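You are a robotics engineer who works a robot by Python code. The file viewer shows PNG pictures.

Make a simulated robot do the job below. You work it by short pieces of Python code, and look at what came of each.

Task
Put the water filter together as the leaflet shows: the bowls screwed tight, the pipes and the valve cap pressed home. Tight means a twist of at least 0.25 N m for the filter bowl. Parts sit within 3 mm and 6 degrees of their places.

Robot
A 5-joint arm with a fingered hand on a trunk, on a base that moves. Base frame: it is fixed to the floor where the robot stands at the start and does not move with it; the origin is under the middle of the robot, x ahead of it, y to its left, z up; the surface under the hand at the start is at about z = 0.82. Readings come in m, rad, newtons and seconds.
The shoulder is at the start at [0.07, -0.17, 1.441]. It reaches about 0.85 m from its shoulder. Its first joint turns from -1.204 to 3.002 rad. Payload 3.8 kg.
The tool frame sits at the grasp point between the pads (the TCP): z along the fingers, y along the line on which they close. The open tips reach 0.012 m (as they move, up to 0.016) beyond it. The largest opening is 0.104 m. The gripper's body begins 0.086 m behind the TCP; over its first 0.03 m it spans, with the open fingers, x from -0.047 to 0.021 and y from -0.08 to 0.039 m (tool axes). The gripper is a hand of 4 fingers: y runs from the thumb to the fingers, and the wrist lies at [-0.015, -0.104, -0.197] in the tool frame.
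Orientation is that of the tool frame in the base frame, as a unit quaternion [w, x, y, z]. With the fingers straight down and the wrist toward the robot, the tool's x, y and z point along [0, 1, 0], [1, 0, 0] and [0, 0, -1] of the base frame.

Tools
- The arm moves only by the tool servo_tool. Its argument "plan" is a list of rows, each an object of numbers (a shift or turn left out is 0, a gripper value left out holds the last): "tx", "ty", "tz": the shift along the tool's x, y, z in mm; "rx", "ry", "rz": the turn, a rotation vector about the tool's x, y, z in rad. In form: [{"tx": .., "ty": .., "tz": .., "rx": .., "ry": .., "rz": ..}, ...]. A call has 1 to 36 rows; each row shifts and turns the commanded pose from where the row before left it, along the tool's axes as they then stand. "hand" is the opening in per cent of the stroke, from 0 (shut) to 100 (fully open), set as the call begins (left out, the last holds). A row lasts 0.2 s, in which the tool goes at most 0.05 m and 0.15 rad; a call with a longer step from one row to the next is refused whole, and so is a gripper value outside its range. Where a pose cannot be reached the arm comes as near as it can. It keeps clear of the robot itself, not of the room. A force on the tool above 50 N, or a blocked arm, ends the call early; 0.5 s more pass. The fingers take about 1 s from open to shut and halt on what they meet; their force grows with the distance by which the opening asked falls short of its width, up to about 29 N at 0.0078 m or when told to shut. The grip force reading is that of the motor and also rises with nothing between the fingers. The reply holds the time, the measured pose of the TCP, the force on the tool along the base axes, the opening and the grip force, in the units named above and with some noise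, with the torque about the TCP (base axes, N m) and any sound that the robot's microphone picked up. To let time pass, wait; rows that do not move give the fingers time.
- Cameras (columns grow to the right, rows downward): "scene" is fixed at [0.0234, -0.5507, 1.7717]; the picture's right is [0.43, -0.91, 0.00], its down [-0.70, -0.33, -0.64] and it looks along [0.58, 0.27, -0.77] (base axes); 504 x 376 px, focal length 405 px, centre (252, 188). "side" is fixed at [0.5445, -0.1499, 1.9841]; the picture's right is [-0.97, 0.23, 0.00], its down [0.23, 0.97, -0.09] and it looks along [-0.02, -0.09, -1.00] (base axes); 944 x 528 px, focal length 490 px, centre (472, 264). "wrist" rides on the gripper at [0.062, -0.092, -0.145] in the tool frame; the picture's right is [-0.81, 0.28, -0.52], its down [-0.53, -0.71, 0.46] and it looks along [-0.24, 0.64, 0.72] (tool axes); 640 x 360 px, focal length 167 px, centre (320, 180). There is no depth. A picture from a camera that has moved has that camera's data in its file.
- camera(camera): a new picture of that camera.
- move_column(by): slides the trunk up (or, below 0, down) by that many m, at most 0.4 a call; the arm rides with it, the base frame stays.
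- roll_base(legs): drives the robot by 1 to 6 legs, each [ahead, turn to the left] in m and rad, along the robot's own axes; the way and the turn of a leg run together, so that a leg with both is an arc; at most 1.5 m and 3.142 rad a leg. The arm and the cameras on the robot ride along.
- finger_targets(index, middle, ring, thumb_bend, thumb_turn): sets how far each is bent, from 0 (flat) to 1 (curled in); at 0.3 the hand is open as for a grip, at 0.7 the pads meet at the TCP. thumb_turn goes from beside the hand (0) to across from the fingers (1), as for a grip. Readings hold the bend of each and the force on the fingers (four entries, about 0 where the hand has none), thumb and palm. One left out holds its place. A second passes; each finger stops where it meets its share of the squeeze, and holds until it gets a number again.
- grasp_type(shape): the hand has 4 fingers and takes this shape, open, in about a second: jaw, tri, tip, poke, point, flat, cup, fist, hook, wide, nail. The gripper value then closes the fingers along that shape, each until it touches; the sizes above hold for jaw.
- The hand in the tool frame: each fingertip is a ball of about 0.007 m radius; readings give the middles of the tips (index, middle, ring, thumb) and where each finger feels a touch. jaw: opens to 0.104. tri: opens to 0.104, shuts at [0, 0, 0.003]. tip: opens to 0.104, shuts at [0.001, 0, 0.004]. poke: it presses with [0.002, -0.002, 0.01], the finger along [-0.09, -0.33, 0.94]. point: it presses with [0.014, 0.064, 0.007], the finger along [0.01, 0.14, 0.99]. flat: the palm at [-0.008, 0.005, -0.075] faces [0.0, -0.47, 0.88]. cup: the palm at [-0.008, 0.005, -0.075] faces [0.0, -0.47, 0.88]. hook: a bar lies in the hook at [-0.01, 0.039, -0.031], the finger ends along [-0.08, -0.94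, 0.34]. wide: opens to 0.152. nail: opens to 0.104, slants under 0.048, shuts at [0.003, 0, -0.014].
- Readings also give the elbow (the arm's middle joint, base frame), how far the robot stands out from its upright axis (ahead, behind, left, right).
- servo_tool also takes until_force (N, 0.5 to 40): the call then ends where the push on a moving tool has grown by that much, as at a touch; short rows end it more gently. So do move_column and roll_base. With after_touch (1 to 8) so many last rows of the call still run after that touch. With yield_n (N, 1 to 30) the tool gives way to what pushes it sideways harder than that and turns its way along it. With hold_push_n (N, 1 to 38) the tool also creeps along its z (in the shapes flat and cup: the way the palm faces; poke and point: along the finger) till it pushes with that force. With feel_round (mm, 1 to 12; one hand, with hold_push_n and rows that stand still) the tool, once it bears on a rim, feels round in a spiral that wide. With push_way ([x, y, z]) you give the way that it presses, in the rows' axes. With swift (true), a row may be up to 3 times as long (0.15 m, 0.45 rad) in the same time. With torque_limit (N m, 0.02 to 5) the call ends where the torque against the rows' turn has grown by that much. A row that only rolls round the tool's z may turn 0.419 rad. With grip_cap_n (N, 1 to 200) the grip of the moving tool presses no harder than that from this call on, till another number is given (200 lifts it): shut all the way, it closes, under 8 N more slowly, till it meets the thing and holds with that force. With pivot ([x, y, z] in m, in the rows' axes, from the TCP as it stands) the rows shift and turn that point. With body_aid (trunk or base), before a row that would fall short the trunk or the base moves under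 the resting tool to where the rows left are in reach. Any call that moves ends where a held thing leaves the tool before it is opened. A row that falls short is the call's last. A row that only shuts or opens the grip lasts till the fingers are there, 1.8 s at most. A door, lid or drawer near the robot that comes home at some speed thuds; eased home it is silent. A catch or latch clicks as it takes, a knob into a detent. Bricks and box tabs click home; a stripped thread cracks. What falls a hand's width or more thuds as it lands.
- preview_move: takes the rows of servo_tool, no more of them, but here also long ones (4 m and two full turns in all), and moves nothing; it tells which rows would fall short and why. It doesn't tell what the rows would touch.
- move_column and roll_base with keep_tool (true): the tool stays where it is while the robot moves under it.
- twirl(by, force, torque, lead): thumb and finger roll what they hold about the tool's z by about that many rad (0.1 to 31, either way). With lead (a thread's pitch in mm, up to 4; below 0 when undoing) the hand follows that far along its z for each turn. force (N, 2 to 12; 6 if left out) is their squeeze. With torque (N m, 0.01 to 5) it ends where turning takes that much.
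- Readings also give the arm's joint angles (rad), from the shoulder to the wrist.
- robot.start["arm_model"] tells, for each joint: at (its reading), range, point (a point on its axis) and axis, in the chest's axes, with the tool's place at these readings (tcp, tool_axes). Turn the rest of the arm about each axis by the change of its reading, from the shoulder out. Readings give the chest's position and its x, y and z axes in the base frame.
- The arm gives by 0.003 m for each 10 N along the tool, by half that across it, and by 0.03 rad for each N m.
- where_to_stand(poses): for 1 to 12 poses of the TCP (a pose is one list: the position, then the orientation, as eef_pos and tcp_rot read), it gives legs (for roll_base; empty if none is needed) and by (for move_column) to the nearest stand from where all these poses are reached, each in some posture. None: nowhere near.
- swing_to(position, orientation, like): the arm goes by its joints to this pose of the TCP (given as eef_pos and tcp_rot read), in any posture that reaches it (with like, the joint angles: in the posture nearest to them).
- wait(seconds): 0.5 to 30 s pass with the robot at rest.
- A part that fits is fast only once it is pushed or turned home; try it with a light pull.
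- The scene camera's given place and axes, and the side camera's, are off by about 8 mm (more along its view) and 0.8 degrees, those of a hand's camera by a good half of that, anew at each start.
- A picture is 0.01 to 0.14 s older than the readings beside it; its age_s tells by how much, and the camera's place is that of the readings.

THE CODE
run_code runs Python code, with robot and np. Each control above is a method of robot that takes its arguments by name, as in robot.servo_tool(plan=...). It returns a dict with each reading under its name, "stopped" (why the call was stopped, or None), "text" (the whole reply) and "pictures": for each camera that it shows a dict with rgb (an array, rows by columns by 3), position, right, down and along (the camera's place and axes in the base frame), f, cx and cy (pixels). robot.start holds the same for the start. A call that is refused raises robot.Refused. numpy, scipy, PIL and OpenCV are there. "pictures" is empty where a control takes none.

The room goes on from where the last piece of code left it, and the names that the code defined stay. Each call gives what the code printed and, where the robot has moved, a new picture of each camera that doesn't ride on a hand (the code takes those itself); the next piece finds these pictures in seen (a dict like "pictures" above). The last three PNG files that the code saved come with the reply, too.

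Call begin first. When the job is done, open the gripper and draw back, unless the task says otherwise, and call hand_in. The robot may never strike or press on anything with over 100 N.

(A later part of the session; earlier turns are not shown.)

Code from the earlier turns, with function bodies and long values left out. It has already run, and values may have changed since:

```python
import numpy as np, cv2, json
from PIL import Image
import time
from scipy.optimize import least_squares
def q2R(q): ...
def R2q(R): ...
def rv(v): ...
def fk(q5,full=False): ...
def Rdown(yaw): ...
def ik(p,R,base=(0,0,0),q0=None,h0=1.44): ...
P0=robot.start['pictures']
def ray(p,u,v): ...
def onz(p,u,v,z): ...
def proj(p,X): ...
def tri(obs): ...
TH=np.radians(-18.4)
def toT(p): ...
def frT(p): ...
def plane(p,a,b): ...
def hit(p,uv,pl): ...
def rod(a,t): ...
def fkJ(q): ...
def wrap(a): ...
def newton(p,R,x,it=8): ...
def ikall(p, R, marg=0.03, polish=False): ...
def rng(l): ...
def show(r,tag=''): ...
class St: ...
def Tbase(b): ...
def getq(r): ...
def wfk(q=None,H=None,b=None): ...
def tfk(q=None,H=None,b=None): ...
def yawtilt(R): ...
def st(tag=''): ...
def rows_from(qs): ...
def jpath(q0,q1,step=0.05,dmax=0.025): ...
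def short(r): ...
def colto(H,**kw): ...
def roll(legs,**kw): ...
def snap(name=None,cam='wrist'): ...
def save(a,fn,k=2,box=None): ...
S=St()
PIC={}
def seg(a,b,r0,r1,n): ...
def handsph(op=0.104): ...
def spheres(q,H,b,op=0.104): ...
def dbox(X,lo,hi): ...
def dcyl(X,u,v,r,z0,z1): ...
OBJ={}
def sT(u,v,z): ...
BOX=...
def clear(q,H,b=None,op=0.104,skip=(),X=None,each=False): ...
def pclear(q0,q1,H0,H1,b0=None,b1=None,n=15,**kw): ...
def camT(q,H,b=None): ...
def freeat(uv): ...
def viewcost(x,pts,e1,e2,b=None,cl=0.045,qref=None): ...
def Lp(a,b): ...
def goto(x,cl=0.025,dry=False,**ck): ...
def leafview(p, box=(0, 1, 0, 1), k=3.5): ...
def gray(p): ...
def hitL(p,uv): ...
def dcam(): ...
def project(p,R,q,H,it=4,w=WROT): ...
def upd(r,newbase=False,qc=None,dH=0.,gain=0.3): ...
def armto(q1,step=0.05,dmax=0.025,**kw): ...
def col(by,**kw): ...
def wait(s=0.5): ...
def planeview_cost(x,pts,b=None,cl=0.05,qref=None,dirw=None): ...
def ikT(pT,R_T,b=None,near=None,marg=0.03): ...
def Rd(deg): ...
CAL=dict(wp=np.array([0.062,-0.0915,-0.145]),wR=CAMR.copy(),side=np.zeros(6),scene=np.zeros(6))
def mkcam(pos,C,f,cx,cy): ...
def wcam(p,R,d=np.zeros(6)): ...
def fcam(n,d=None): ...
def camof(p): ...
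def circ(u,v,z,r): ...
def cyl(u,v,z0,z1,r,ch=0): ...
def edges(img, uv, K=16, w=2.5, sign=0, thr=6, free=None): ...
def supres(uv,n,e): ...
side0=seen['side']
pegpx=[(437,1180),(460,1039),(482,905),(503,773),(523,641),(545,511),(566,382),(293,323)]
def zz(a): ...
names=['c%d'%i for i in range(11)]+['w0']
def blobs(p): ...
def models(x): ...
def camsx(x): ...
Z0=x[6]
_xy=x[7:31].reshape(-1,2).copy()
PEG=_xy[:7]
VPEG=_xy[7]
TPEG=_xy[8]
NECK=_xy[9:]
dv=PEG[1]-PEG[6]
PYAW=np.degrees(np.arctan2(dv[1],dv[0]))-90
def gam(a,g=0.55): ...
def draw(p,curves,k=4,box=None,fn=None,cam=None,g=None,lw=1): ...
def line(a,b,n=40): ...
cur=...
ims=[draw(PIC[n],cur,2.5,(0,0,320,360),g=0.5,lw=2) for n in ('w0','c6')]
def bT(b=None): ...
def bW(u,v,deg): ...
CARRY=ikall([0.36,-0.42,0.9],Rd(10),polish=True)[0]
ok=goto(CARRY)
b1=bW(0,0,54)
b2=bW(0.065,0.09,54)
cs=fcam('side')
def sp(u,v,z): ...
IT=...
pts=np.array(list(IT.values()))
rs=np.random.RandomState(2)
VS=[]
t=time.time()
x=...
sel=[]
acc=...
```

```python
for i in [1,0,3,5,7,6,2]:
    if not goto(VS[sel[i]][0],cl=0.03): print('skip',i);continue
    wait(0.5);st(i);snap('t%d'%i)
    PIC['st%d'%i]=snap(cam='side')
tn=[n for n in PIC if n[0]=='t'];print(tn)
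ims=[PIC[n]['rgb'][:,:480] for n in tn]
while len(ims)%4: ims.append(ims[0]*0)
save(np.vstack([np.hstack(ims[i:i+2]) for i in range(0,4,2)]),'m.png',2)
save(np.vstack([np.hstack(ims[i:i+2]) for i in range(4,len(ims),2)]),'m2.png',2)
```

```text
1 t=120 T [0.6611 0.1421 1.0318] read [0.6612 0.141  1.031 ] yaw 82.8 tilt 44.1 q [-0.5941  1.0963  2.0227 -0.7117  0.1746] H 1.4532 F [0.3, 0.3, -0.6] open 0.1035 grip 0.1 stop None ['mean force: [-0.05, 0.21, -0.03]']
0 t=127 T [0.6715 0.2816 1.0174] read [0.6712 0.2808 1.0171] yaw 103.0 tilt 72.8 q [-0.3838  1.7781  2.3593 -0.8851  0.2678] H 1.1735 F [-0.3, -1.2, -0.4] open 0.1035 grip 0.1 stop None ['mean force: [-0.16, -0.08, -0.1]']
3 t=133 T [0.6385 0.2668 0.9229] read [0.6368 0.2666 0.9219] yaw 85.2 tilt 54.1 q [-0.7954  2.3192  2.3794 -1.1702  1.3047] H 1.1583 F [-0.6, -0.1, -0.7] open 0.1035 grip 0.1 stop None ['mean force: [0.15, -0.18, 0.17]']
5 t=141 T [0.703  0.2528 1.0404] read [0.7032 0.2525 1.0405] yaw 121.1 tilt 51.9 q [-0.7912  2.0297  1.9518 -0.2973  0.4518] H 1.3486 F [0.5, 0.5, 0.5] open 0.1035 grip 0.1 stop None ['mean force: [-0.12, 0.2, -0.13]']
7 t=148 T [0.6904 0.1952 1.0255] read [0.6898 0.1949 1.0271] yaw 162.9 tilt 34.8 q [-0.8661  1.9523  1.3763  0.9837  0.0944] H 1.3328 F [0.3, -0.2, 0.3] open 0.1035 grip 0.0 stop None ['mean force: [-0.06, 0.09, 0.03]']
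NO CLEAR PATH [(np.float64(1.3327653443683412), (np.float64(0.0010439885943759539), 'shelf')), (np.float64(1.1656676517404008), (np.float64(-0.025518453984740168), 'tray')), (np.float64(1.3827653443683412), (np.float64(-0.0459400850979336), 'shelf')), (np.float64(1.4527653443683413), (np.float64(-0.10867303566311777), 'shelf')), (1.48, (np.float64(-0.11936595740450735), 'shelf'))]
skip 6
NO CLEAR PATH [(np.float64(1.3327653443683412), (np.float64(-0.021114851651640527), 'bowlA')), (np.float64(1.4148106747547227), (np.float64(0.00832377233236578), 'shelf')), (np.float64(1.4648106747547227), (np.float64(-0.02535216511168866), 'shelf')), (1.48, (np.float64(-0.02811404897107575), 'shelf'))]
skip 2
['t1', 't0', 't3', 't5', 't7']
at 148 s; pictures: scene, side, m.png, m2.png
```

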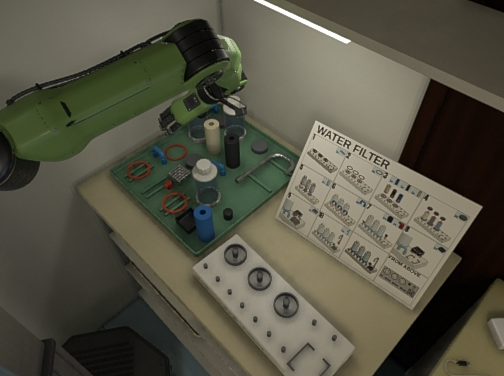

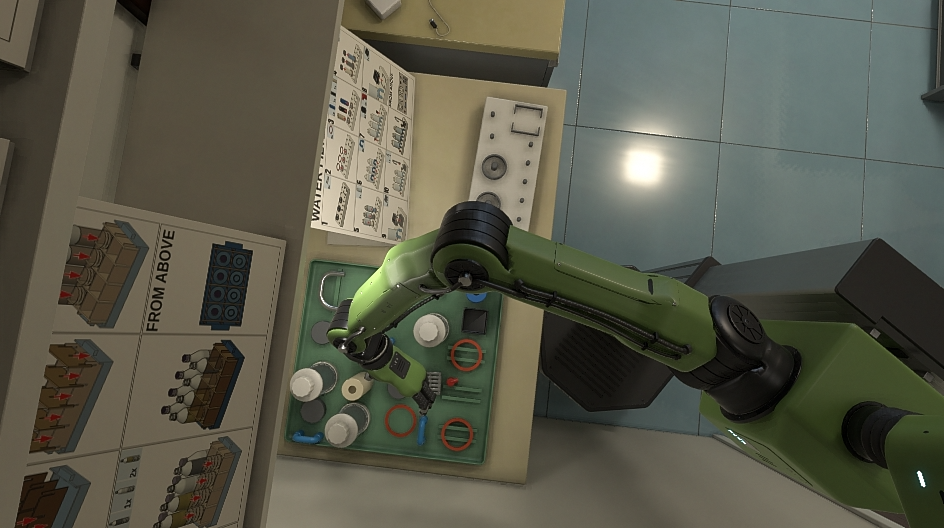

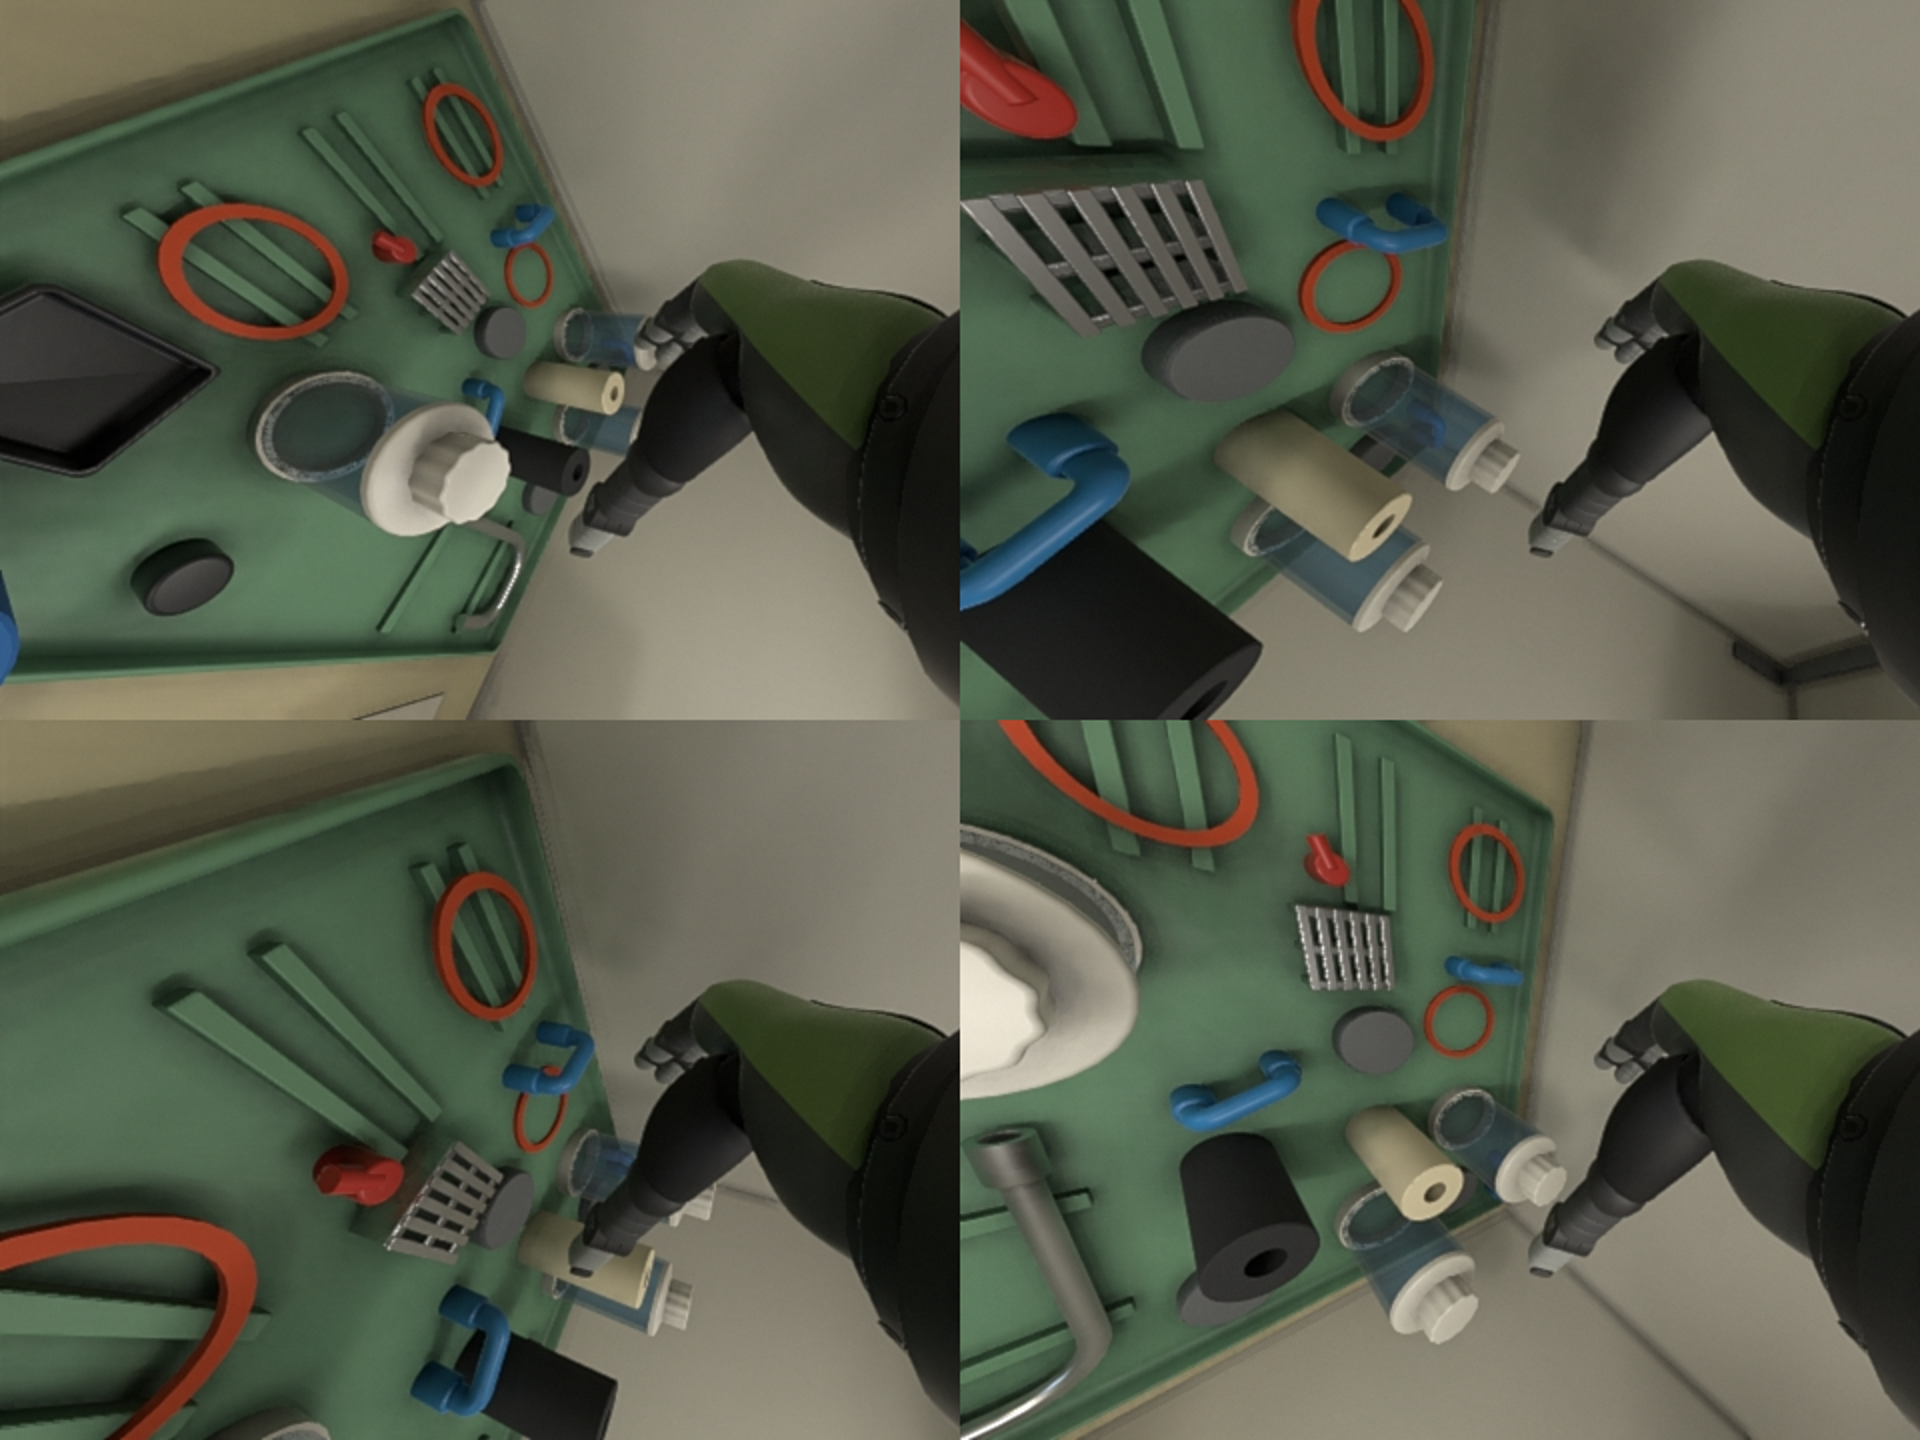

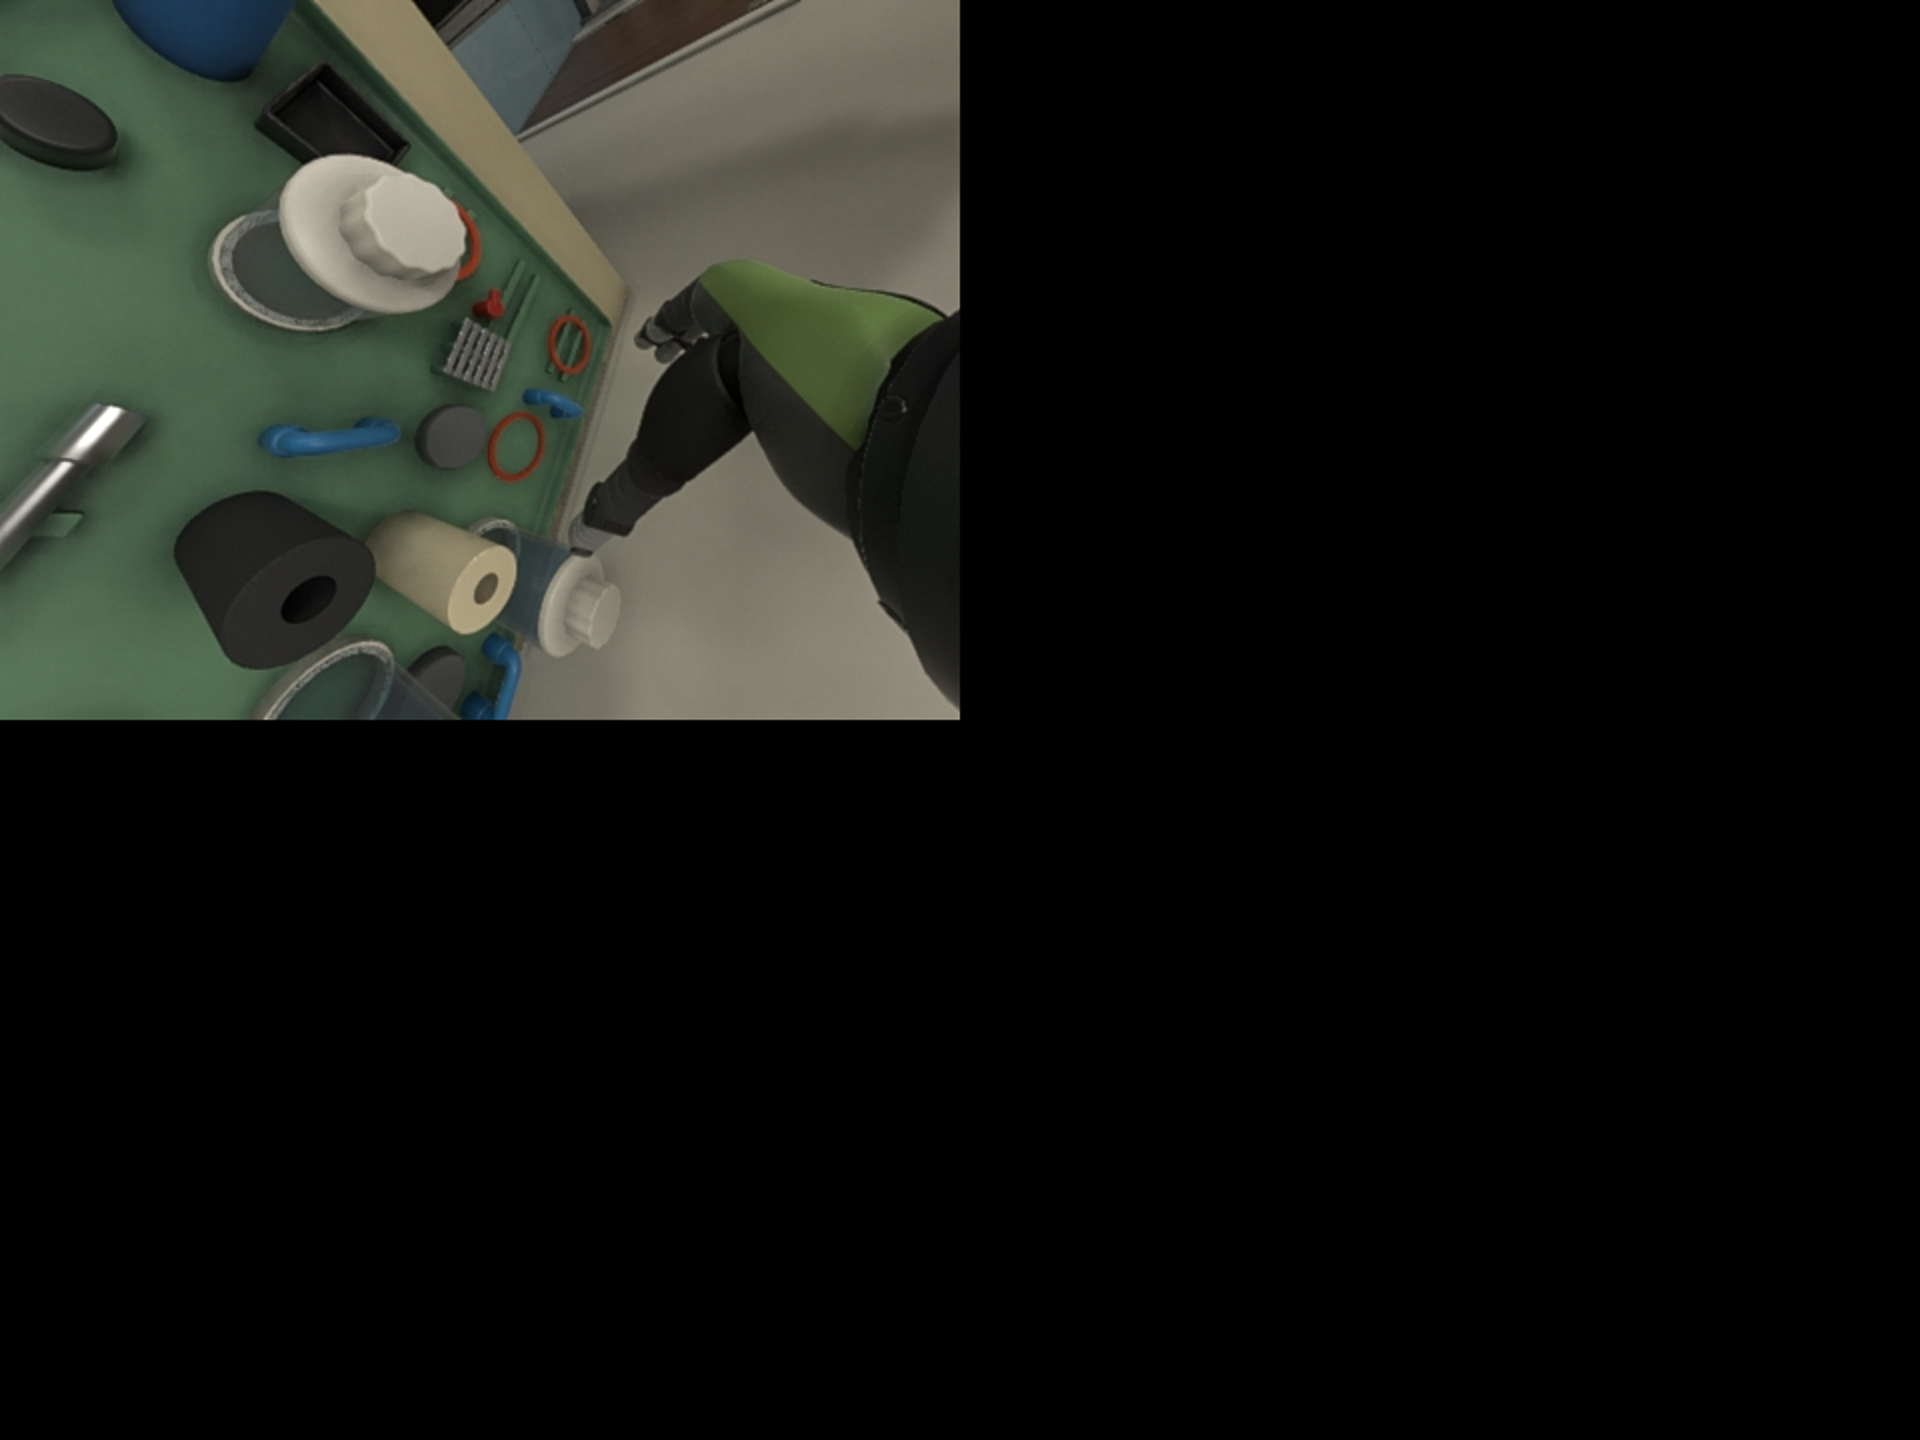

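```python
for n in tn: PIC[n]['b']=S.b.copy()
for n in names: PIC[n]['b']=np.zeros(3)+PIC['c10']['b']
def T2(**kw): return tri([(camof(PIC[n]),u/2-.5,v/2-.5) for n,(u,v) in kw.items()])
M_=dict(beige=T2(t1=(614,393),t0=(425,526),t5=(475,471),t7=(486,588)),black=T2(t1=(576,472),t5=(305,542),t7=(309,598)),
disc2=T2(t1=(502,333),t0=(272,355),t5=(418,322),t7=(453,438)),bowlA=T2(t1=(476,484),t7=(414,225)),bowlC=T2(t0=(546,471),t5=(587,463),t7=(603,616)),bowlB=T2(t0=(462,603),t5=(494,599)),
ringB=T2(t1=(463,135),t3=(485,226),t5=(527,153),t7=(569,345)),ringC=T2(t1=(529,275),t0=(392,286),t5=(499,301),t7=(516,447)),vcap=T2(t1=(188,583),t7=(55,115)))
for k,v in M_.items(): print(k,v)
sidepx=dict(beige=(411,748),black=(441,532),disc2=(646,733),bowlA=(792,457),bowlC=(337,970),bowlB=(156,735),ringB=(936,972),ringC=(654,904),vcap=(846,253))
scenepx=dict(beige=(729,263),black=(850,348),bowlA=(682,505),bowlC=(631,123),bowlB=(863,120),ringB=(292,541),ringC=(516,433),vcap=(829,788))
Xs=[M_[k][0] for k in sidepx]+[np.r_[p,Z0+0.0065] for p in PEG]+[np.r_[VPEG,Z0+0.0065]]+[np.r_[p,Z0+0.006] for p in NECK]
us=[(270+u/5-.5,240+v/5-.5) for u,v in sidepx.values()]+[(450+u/7-.5,90+v/7-.5) for u,v in pegpx+[(222,1068),(268,802),(311,540)]]
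s=least_squares(lambda d:np.r_[(proj(fcam('side',d),np.array(Xs))-us).ravel(),d[:3]/0.008*0.3,d[3:]/0.014*0.3],np.zeros(6),x_scale=1e-3,loss='soft_l1',f_scale=0.4);CAL['side']=s.x;print(s.x,s.fun.round(1))
Xs=[M_[k][0] for k in scenepx]+[np.r_[p,Z0+0.0065] for p in PEG[:4]]+[np.r_[TPEG,Z0+0.0065]]+[np.r_[p,Z0+0.006] for p in NECK[:2]]
us=[(90+u/6-.5,80+v/6-.5) for u,v in scenepx.values()]+[(u/3-.5,v/3-.5) for u,v in [(616,797),(653,836),(689,875),(726,915),(1003,1013),(706,764),(779,836)]]
s=least_squares(lambda d:np.r_[(proj(fcam('scene',d),np.array(Xs))-us).ravel(),d[:3]/0.008*0.3,d[3:]/0.014*0.3],np.zeros(6),x_scale=1e-3,loss='soft_l1',f_scale=0.4);CAL['scene']=s.x;print(s.x,s.fun.round(1))
```

```text
beige (array([0.7973, 0.223 , 0.9359]), [[-0.2, 0.3], [-0.7, -0.3], [0.4, 0.6], [0.8, -0.5]])
black (array([0.7956, 0.1328, 0.9343]), [[-0.1, 0.3], [0.7, -0.3], [0.1, -0.2]])
disc2 (array([0.7145, 0.2258, 0.8337]), [[0.1, 0.4], [-0.2, -0.9], [-0.2, 0.4], [0.5, -0.1]])
bowlA (array([0.6492, 0.0844, 0.9729]), [[-0.2, 0.2], [0.3, 0.3]])
bowlC (array([0.809 , 0.3052, 0.9726]), [[-1.4, -0.1], [1.1, 1.0], [0.2, -1.1]])
bowlB (array([0.8967, 0.2203, 0.9719]), [[-0.3, 0.2], [0.3, -0.1]])
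ringB (array([0.5686, 0.3212, 0.8304]), [[-1.0, 1.0], [0.9, -0.7], [0.8, 0.6], [0.1, -0.4]])
ringC (array([0.7037, 0.3025, 0.8248]), [[-0.6, 0.6], [0.3, -0.6], [0.6, 0.8], [0.4, -0.4]])
vcap (array([ 0.6412, -0.0033,  0.8472]), [[-0.4, 0.4], [0.7, 0.5]])
[-0.0003 -0.0038  0.0047  0.0025  0.0018  0.0027] [ 0.4  0.3 -0.   0.4 -0.6  0.3 -1.1 -0.3  0.5 -0.3 -1.3  0.1  0.4 -0.1 -0.4 -0.6 -0.   0.3  0.2 -0.2  0.2 -0.2  0.  -0.   0.  -0.1  0.2  0.1 -0.   0.1 -0.1
  0.   0.2  0.3  0.2 -0.1 -0.1 -0.  -0.1  0.  -0.  -0.1  0.2  0.1  0.   0.1]
[ 0.0071 -0.0004 -0.0083  0.0004  0.0029 -0.0006] [-0.2 -0.3  0.1  0.3  1.1 -0.1 -0.1 -0.1  0.8 -0.5 -0.5  0.6  0.1  0.2 -0.3  0.7  0.2  0.2 -0.   0.1 -0.  -0.1  0.2 -0.  -0.4  0.   0.  -0.3 -0.1 -0.2  0.3
 -0.  -0.3  0.   0.1 -0. ]
at 148 s; pictures: none, as the robot has not moved
```

```python
def pertcam(c,e):
    R=rv(e[3:]);o=dict(c);o['position']=c['position']+e[:3]
    for k in ('right','down','along'): o[k]=R@c[k]
    return o
def gfit(mf,par,pics,free=None,ws=(4,2.5,1.5),pert=None,K=24,thr=5,prior=None,quiet=False,mask=True,cams=None):
    # mf(par)->list of convex point sets (or (points,K)); pert: sigma of a view's pose
    keys=[k for k in par if free is None or k in free];x0=np.concatenate([np.atleast_1d(par[k]) for k in keys]).astype(float);n0=len(x0)
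    def unp(x):
        o=dict(par);i=0
        for k in keys:
            m=np.size(par[k]);o[k]=x[i:i+m] if np.ndim(par[k]) else x[i];i+=m
        return o
    C0=[camof(p) for p in pics] if cams is None else cams;x=np.r_[x0,np.zeros(6*len(pics) if pert is not None else 0)]
    def cams_(x): return [pertcam(c,x[n0+6*i:n0+6*i+6]) for i,c in enumerate(C0)] if pert is not None else C0
    ims=[(255*(p['rgb']/255.)**0.8) for p in pics]
    sg=None if pert is None else np.concatenate([np.array(pert if 'q' in p else [0.004]*3+[0.004]*3) for p in pics])
    pw=None if prior is None else np.concatenate([np.ones(np.size(par[k]))/prior.get(k,1e3) for k in keys])
    for w in ws:
        M=mf(unp(x));C=cams_(x);ob=[]
        for i,p in enumerate(pics):
            for j,m in enumerate(M):
                if ((m-C[i]['position'])@C[i]['along']).min()<0.02: continue
                uv=proj(C[i],m);kk=int(np.clip(np.ptp(uv,axis=0).sum()*0.6,8,K))
                nn,e=edges(ims[i],uv,kk,w if 'q' in p else min(w,2),0,thr,(lambda s:freeat(s)-2) if ('q' in p and mask) else None)
                if len(nn)>3: ob.append((i,j,nn,e))
        def f(x):
            M=mf(unp(x));C=cams_(x);L=[supres(proj(C[i],M[j]),nn,e) for i,j,nn,e in ob]
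            if sg is not None: L.append(x[n0:]/sg*0.4)
            if pw is not None: L.append((x[:n0]-x0)*pw*0.4)
            return np.concatenate(L)
        s=least_squares(f,x,loss='cauchy',f_scale=0.4,x_scale=1e-3,max_nfev=12);x=s.x
    if not quiet: print('fit n',len(s.fun),'med %.2f'%np.median(np.abs(s.fun)),'inl %.2f'%np.mean(np.abs(s.fun)<0.5))
    o=unp(x);o['_cams']=cams_(x);o['_e']=x[n0:].reshape(-1,6);return o
par=dict(zt=0.8225,ringA=[0.565,0.141],ringB=[0.5686,0.3212],ringC=[0.7037,0.3025],ro=0.0375,rh=0.004,zr=0.8285,
 beige=[0.7973,0.223],black=[0.7956,0.1328],blue=[0.556,-0.0045],cr=0.0225,ch=0.112,cri=0.0078,
 disc1=[0.903,0.118],disc2=[0.7145,0.2258],disc3=[0.906,0.297],dr=0.027,dh=0.012,vcap=[0.6412,-0.0033],vr=0.013,vh=0.025,
 bowlA=[0.6492,0.0844],bowlB=[0.8967,0.2203],bowlC=[0.809,0.3052],br=0.035,bz=[0.94,0.948],kr=0.0185,kz=0.9725)
def mf(P):
    M=[cyl(*P[k],z,z+P['rh'],P['ro']) for k,z in (('ringA',P['zr']),('ringB',P['zr']),('ringC',P['zt']))]
    for k in ('beige','black','blue'): M+=[cyl(*P[k],P['zt'],P['zt']+P['ch'],P['cr']),circ(*P[k],P['zt']+P['ch'],P['cri'])]
    M+=[cyl(*P[k],P['zt'],P['zt']+P['dh'],P['dr']) for k in ('disc1','disc2','disc3')]
    M+=[cyl(*P['vcap'],P['zt'],P['zt']+P['vh'],P['vr'],0.001)]
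    for k in ('bowlA','bowlB','bowlC'): M+=[cyl(*P[k],P['bz'][0],P['bz'][1],P['br'],0.002),circ(*P[k],P['kz'],P['kr'])]
    return M
pics=[PIC[n] for n in tn]+[PIC['c7'],PIC['w0'],PIC['side0'],PIC['scene0']]
PIC['side0']=P0['side'];pics[-2]=P0['side']
t=time.time()
F=gfit(mf,par,pics,pert=[0.001]*3+[0.002]*3,ws=(4,3,2,1.5));print(time.time()-t)
for k,v in F.items():
    if k!='_cams': print(k,np.round(v,4) if k!='_e' else v*1000)
ims=[draw(pics[i],mf(F),3,(0,0,320,360),cam=F['_cams'][i],g=0.8) for i in (0,1,3,4)]
save(np.hstack(ims[:2]),'a.png',1);save(np.hstack(ims[2:]),'b.png',1)
```

```text
fit n 2247 med 0.20 inl 0.80
33.71467638015747
zt 0.8263
ringA [0.5657 0.1387]
ringB [0.5707 0.3184]
ringC [0.703  0.3018]
ro 0.0361
rh 0.0012
zr 0.8366
beige [0.7977 0.2224]
black [0.7953 0.1326]
blue [ 0.5566 -0.0058]
cr 0.0226
ch 0.1091
cri 0.0081
disc1 [0.9005 0.1169]
disc2 [0.7122 0.2234]
disc3 [0.9027 0.2945]
dr 0.0263
dh 0.0158
vcap [ 0.6417 -0.0033]
vr 0.0138
vh 0.0235
bowlA [0.6473 0.0855]
bowlB [0.8923 0.2194]
bowlC [0.8092 0.3048]
br 0.0336
bz [0.9415 0.9487]
kr 0.0191
kz 0.9745
_e [[-0.3634  0.2771 -1.0327 -4.2266 -1.1183 -1.5321]
 [-0.3075 -0.2724 -1.1856 -0.1755 -1.505  -0.9513]
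 [-0.381   1.702   0.5871 -6.3687  0.9071 -6.0591]
 [ 0.3872  0.1471 -0.0139 -1.0038  0.9434 -0.0432]
 [-0.3895  0.1525 -0.0471 -1.3168  0.7224 -1.0341]
 [ 1.9031 -0.5764  0.4254 -1.0144  4.5382  0.9709]
 [ 1.8505 -0.5707  1.1539  0.3206  2.4772  0.9996]
 [ 0.1377  4.7424 -4.6598 -3.8507 -0.7546 -0.5158]
 [ 1.9353  0.1019 -2.6207  2.0628  0.5596 -0.6266]]
at 148 s; pictures: a.png, b.png
```

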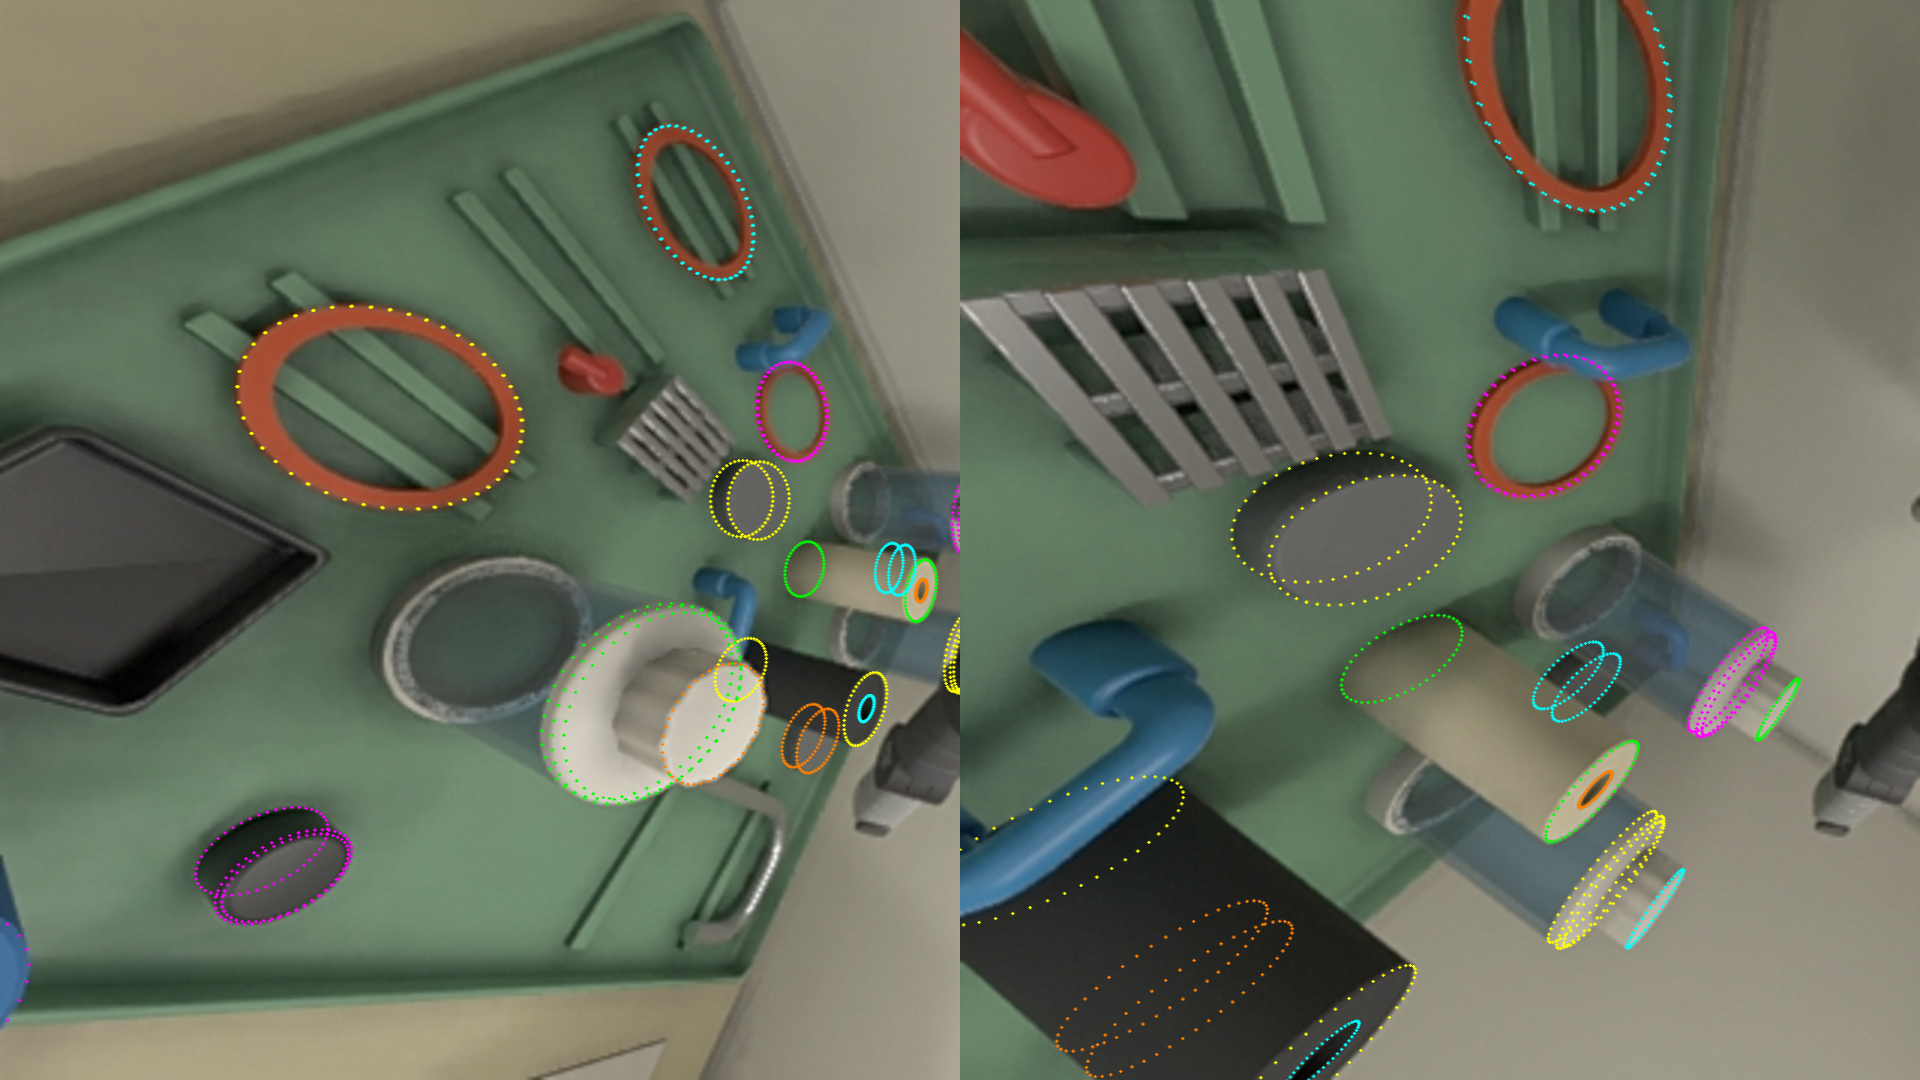

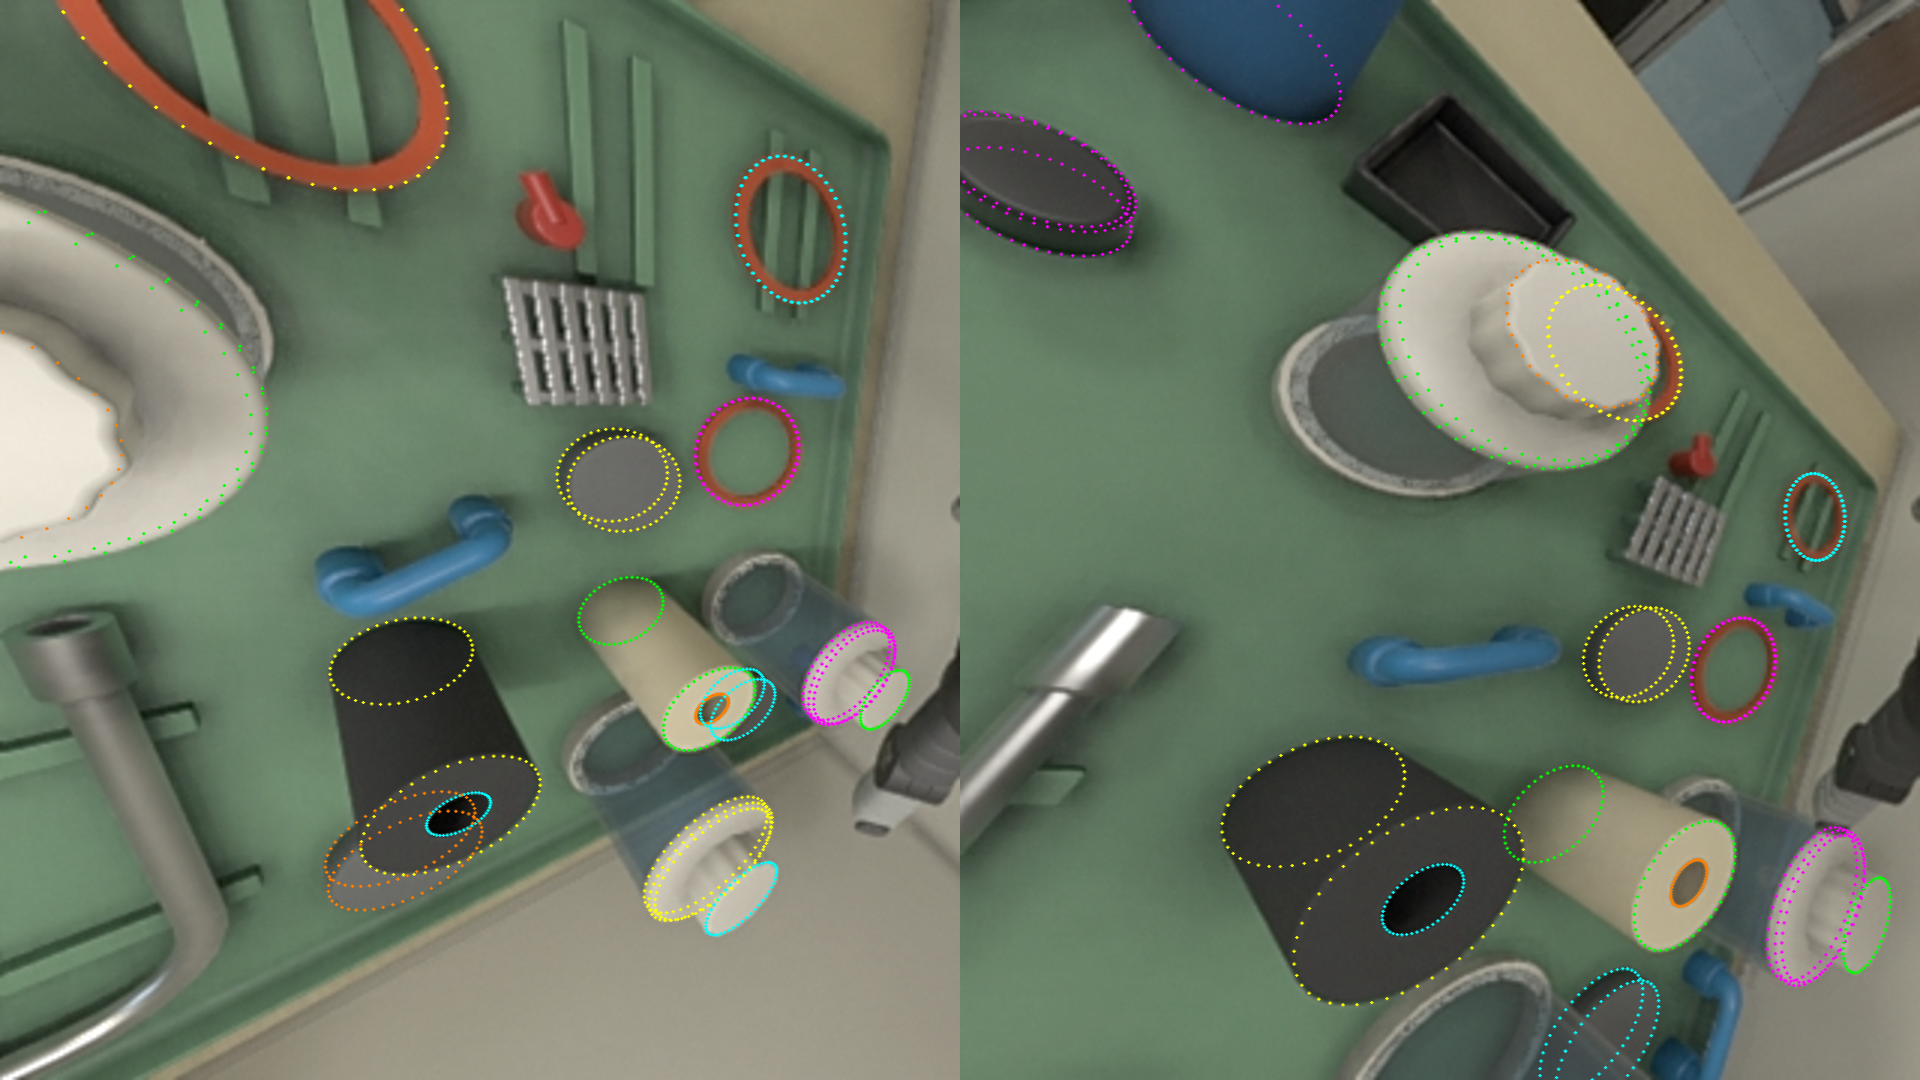

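```python
TRAY={k:np.array(v) if np.ndim(v) else v for k,v in F.items() if k[0]!='_'}
for k,n in (('bowlA','bowlA'),('bowlB','bowlB'),('bowlC','bowlC')): OBJ[k]=[*TRAY[n],0.036,0.82,0.952];OBJ[k+'k']=[*TRAY[n],0.02,0.95,0.976]
for k,n in (('cblue','blue'),('cblack','black'),('cbeige','beige')): OBJ[k]=[*TRAY[n],0.023,0.82,0.936]
def hand(pc,n=3,**kw): return upd(robot.servo_tool(plan=[{}]*n,hand=float(pc),**kw),gain=0.0)
def shape(s): return upd(robot.grasp_type(shape=s),gain=0.0)
x=CARRY.copy();print(goto(x,cl=0.02));st()
TIPS={}
for sh in ('tri','tip','nail','jaw'):
    shape(sh);TIPS[sh]=[]
    for pc in (100,85,70,55,40,25,10,0):
        r=hand(pc,2);r=wait(0.5);TIPS[sh].append((pc,r['opening'],np.array(r['fingertips'])))
        print(sh,pc,r['opening'],r['gripper_force'],(np.array(r['fingertips'])*1000).round(1).tolist(),r['bend'])
        if pc in (70,25): snap('h_%s%d'%(sh,pc))
    hand(100)
save(np.vstack([np.hstack([gam(PIC['h_%s%d'%(sh,pc)],0.7)[130:290,260:400] for sh in ('tri','tip','nail','jaw')]) for pc in (70,25)]),'a.png',3.2)
```

```text
NO CLEAR PATH [(np.float64(1.3327653443683412), (np.float64(-0.037424772506350026), 'bowlA')), (np.float64(1.48), (np.float64(-0.02811404897107575), 'shelf'))]
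False
 t=148 T [0.6904 0.1952 1.0255] read [0.6898 0.1949 1.0271] yaw 162.9 tilt 34.8 q [-0.8661  1.9523  1.3763  0.9837  0.0944] H 1.3328 F [0.3, -0.2, 0.3] open 0.1035 grip 0.0 stop None ['mean force: [-0.06, 0.09, 0.03]']
tri 100 0.1018 0.0 [[7.7, 58.3, 3.4], [-8.9, 59.3, 4.6], [-25.2, -6.6, -56.2], [-0.7, -60.2, 2.1]] [0.31, 0.3, 0.95, 0.3, 0.97]
tri 85 0.0892 0.1 [[8.7, 51.6, 4.2], [-8.0, 51.5, 4.0], [-24.0, -7.0, -54.9], [-0.8, -52.0, 2.9]] [0.36, 0.36, 0.95, 0.36, 0.98]
tri 70 0.0722 0.0 [[7.9, 43.1, 3.9], [-9.2, 43.6, 4.2], [-24.0, -7.0, -54.9], [-0.3, -43.7, 2.6]] [0.42, 0.42, 0.95, 0.42, 0.99]
tri 55 0.0569 0.2 [[7.7, 35.5, 4.2], [-9.2, 36.9, 4.1], [-25.2, -6.7, -55.8], [-0.4, -36.3, 3.5]] [0.48, 0.48, 0.95, 0.48, 1.0]
tri 40 0.042 0.0 [[9.2, 28.0, 3.3], [-8.8, 27.6, 4.1], [-25.2, -6.7, -55.8], [0.1, -29.4, 2.8]] [0.54, 0.54, 0.95, 0.53, 1.0]
tri 25 0.0236 0.1 [[9.3, 20.6, 4.6], [-9.6, 19.8, 3.7], [-25.2, -6.7, -55.8], [0.2, -21.5, 2.2]] [0.59, 0.6, 0.95, 0.61, 1.0]
tri 10 0.0098 0.0 [[6.9, 11.8, 3.1], [-9.4, 12.1, 3.2], [-25.2, -6.7, -55.8], [-0.6, -12.8, 2.4]] [0.65, 0.66, 0.95, 0.66, 1.0]
tri 0 0.0002 28.8 [[7.4, 6.0, 5.0], [-9.9, 0.4, 1.5], [-25.1, -5.2, -64.1], [0.0, 2.0, 1.6]] [0.69, 0.72, 1.0, 0.71, 1.0]
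tip 100 0.0936 0.0 [[1.3, 55.1, 4.4], [-9.2, -3.5, -46.9], [-24.7, -7.1, -55.5], [-0.1, -59.2, 1.2]] [0.32, 0.93, 0.95, 0.35, 0.98]
tip 85 0.0922 0.1 [[0.3, 52.0, 4.3], [-9.2, -3.5, -46.9], [-24.7, -7.1, -55.5], [0.1, -51.4, 2.3]] [0.35, 0.93, 0.95, 0.35, 0.98]
tip 70 0.0695 0.1 [[0.2, 43.5, 4.5], [-8.7, -3.3, -46.5], [-24.7, -7.1, -55.5], [0.0, -44.1, 3.4]] [0.42, 0.93, 0.95, 0.43, 1.0]
tip 55 0.056 0.1 [[-0.6, 34.6, 4.5], [-8.7, -3.3, -46.5], [-24.7, -7.1, -55.5], [-0.2, -36.6, 2.1]] [0.48, 0.93, 0.95, 0.49, 1.0]
tip 40 0.0414 0.1 [[-0.4, 26.5, 4.4], [-8.7, -3.3, -46.5], [-24.7, -7.1, -55.5], [0.1, -29.7, 3.1]] [0.54, 0.93, 0.95, 0.53, 1.0]
tip 25 0.0226 0.1 [[-0.4, 18.8, 3.9], [-8.7, -3.3, -46.5], [-24.9, -6.6, -54.9], [-0.6, -20.9, 2.7]] [0.6, 0.93, 0.95, 0.61, 1.0]
tip 10 0.0122 0.2 [[0.8, 11.4, 3.9], [-8.7, -3.3, -46.5], [-24.9, -6.6, -54.9], [0.8, -13.5, 3.1]] [0.66, 0.93, 0.95, 0.66, 1.0]
tip 0 0.0 28.9 [[5.5, -12.0, -5.2], [-9.1, -2.0, -54.2], [-24.8, -6.1, -63.0], [-6.4, 7.7, -3.0]] [0.77, 0.97, 1.0, 0.73, 1.0]
nail 100 0.097 0.0 [[0.0, 57.4, 1.6], [-9.1, -3.0, -47.5], [-24.7, -7.5, -55.6], [-0.9, -60.0, 2.2]] [0.31, 0.93, 0.95, 0.3, 0.97]
nail 85 0.0893 0.0 [[-0.3, 50.8, 4.0], [-8.8, -2.5, -47.1], [-24.7, -7.5, -55.6], [0.3, -52.5, 3.3]] [0.35, 0.93, 0.95, 0.36, 0.98]
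nail 70 0.0731 0.1 [[0.0, 43.2, 4.4], [-8.4, -4.5, -47.4], [-24.7, -7.5, -55.6], [0.2, -43.7, 3.1]] [0.42, 0.93, 0.95, 0.41, 1.0]
nail 55 0.0568 0.1 [[-0.8, 35.9, -7.1], [-10.0, -4.4, -47.2], [-25.5, -7.3, -56.0], [0.2, -37.4, -7.5]] [0.53, 0.93, 0.95, 0.38, 1.0]
nail 40 0.0413 0.1 [[1.3, 28.3, -14.5], [-10.0, -4.4, -47.2], [-25.1, -6.6, -55.0], [0.7, -28.2, -15.5]] [0.64, 0.93, 0.95, 0.42, 1.0]
nail 25 0.0262 0.0 [[1.9, 19.5, -14.6], [-9.0, -3.1, -49.0], [-24.5, -6.4, -54.6], [2.0, -20.9, -14.8]] [0.71, 0.93, 0.95, 0.5, 1.0]
nail 10 0.0103 0.0 [[3.2, 13.6, -14.5], [-8.7, -4.7, -46.8], [-24.5, -6.8, -54.7], [2.8, -12.8, -15.4]] [0.74, 0.93, 0.95, 0.5, 1.0]
nail 0 0.0 29.3 [[3.6, 2.8, -13.8], [-7.6, -3.6, -55.2], [-24.8, -5.6, -64.2], [2.8, -5.7, -14.9]] [0.77, 0.98, 1.0, 0.51, 1.0]
jaw 100 0.0967 0.0 [[5.7, 58.8, 1.6], [-11.0, 58.8, 4.0], [-27.5, 59.8, 0.0], [-0.5, -60.8, 2.0]] [0.31, 0.3, 0.3, 0.33, 0.97]
jaw 85 0.0891 0.1 [[6.0, 51.2, 4.2], [-10.6, 52.5, 4.4], [-28.0, 51.5, 0.4], [0.0, -52.6, 3.4]] [0.36, 0.36, 0.36, 0.36, 0.98]
jaw 70 0.0734 0.1 [[5.8, 44.4, 3.9], [-11.5, 43.7, 4.1], [-27.9, 44.4, 0.2], [-0.1, -44.4, 2.7]] [0.42, 0.42, 0.42, 0.43, 0.99]
jaw 55 0.0569 0.0 [[5.8, 34.9, 4.0], [-10.7, 36.0, 4.4], [-26.6, 35.8, -0.3], [0.0, -36.1, 3.0]] [0.48, 0.48, 0.48, 0.49, 1.0]
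jaw 40 0.0422 0.0 [[4.8, 28.0, 3.9], [-10.7, 28.1, 3.4], [-27.0, 28.7, -0.3], [-0.1, -28.6, 3.2]] [0.54, 0.54, 0.54, 0.54, 1.0]
jaw 25 0.0246 0.0 [[6.4, 19.9, 4.2], [-10.7, 19.5, 4.1], [-27.1, 19.7, -0.5], [0.4, -21.3, 2.5]] [0.6, 0.6, 0.6, 0.6, 1.0]
jaw 10 0.009 0.0 [[6.7, 12.2, 4.5], [-11.2, 11.9, 4.2], [-27.0, 12.9, 0.2], [0.1, -14.9, 2.5]] [0.66, 0.66, 0.66, 0.67, 1.0]
jaw 0 0.0001 29.0 [[6.5, 2.3, 2.5], [-12.1, 2.0, 2.1], [-26.4, 3.2, -0.3], [-2.1, 8.5, -2.0]] [0.71, 0.71, 0.71, 0.73, 1.0]
at 228 s; pictures: scene, side, a.png
```

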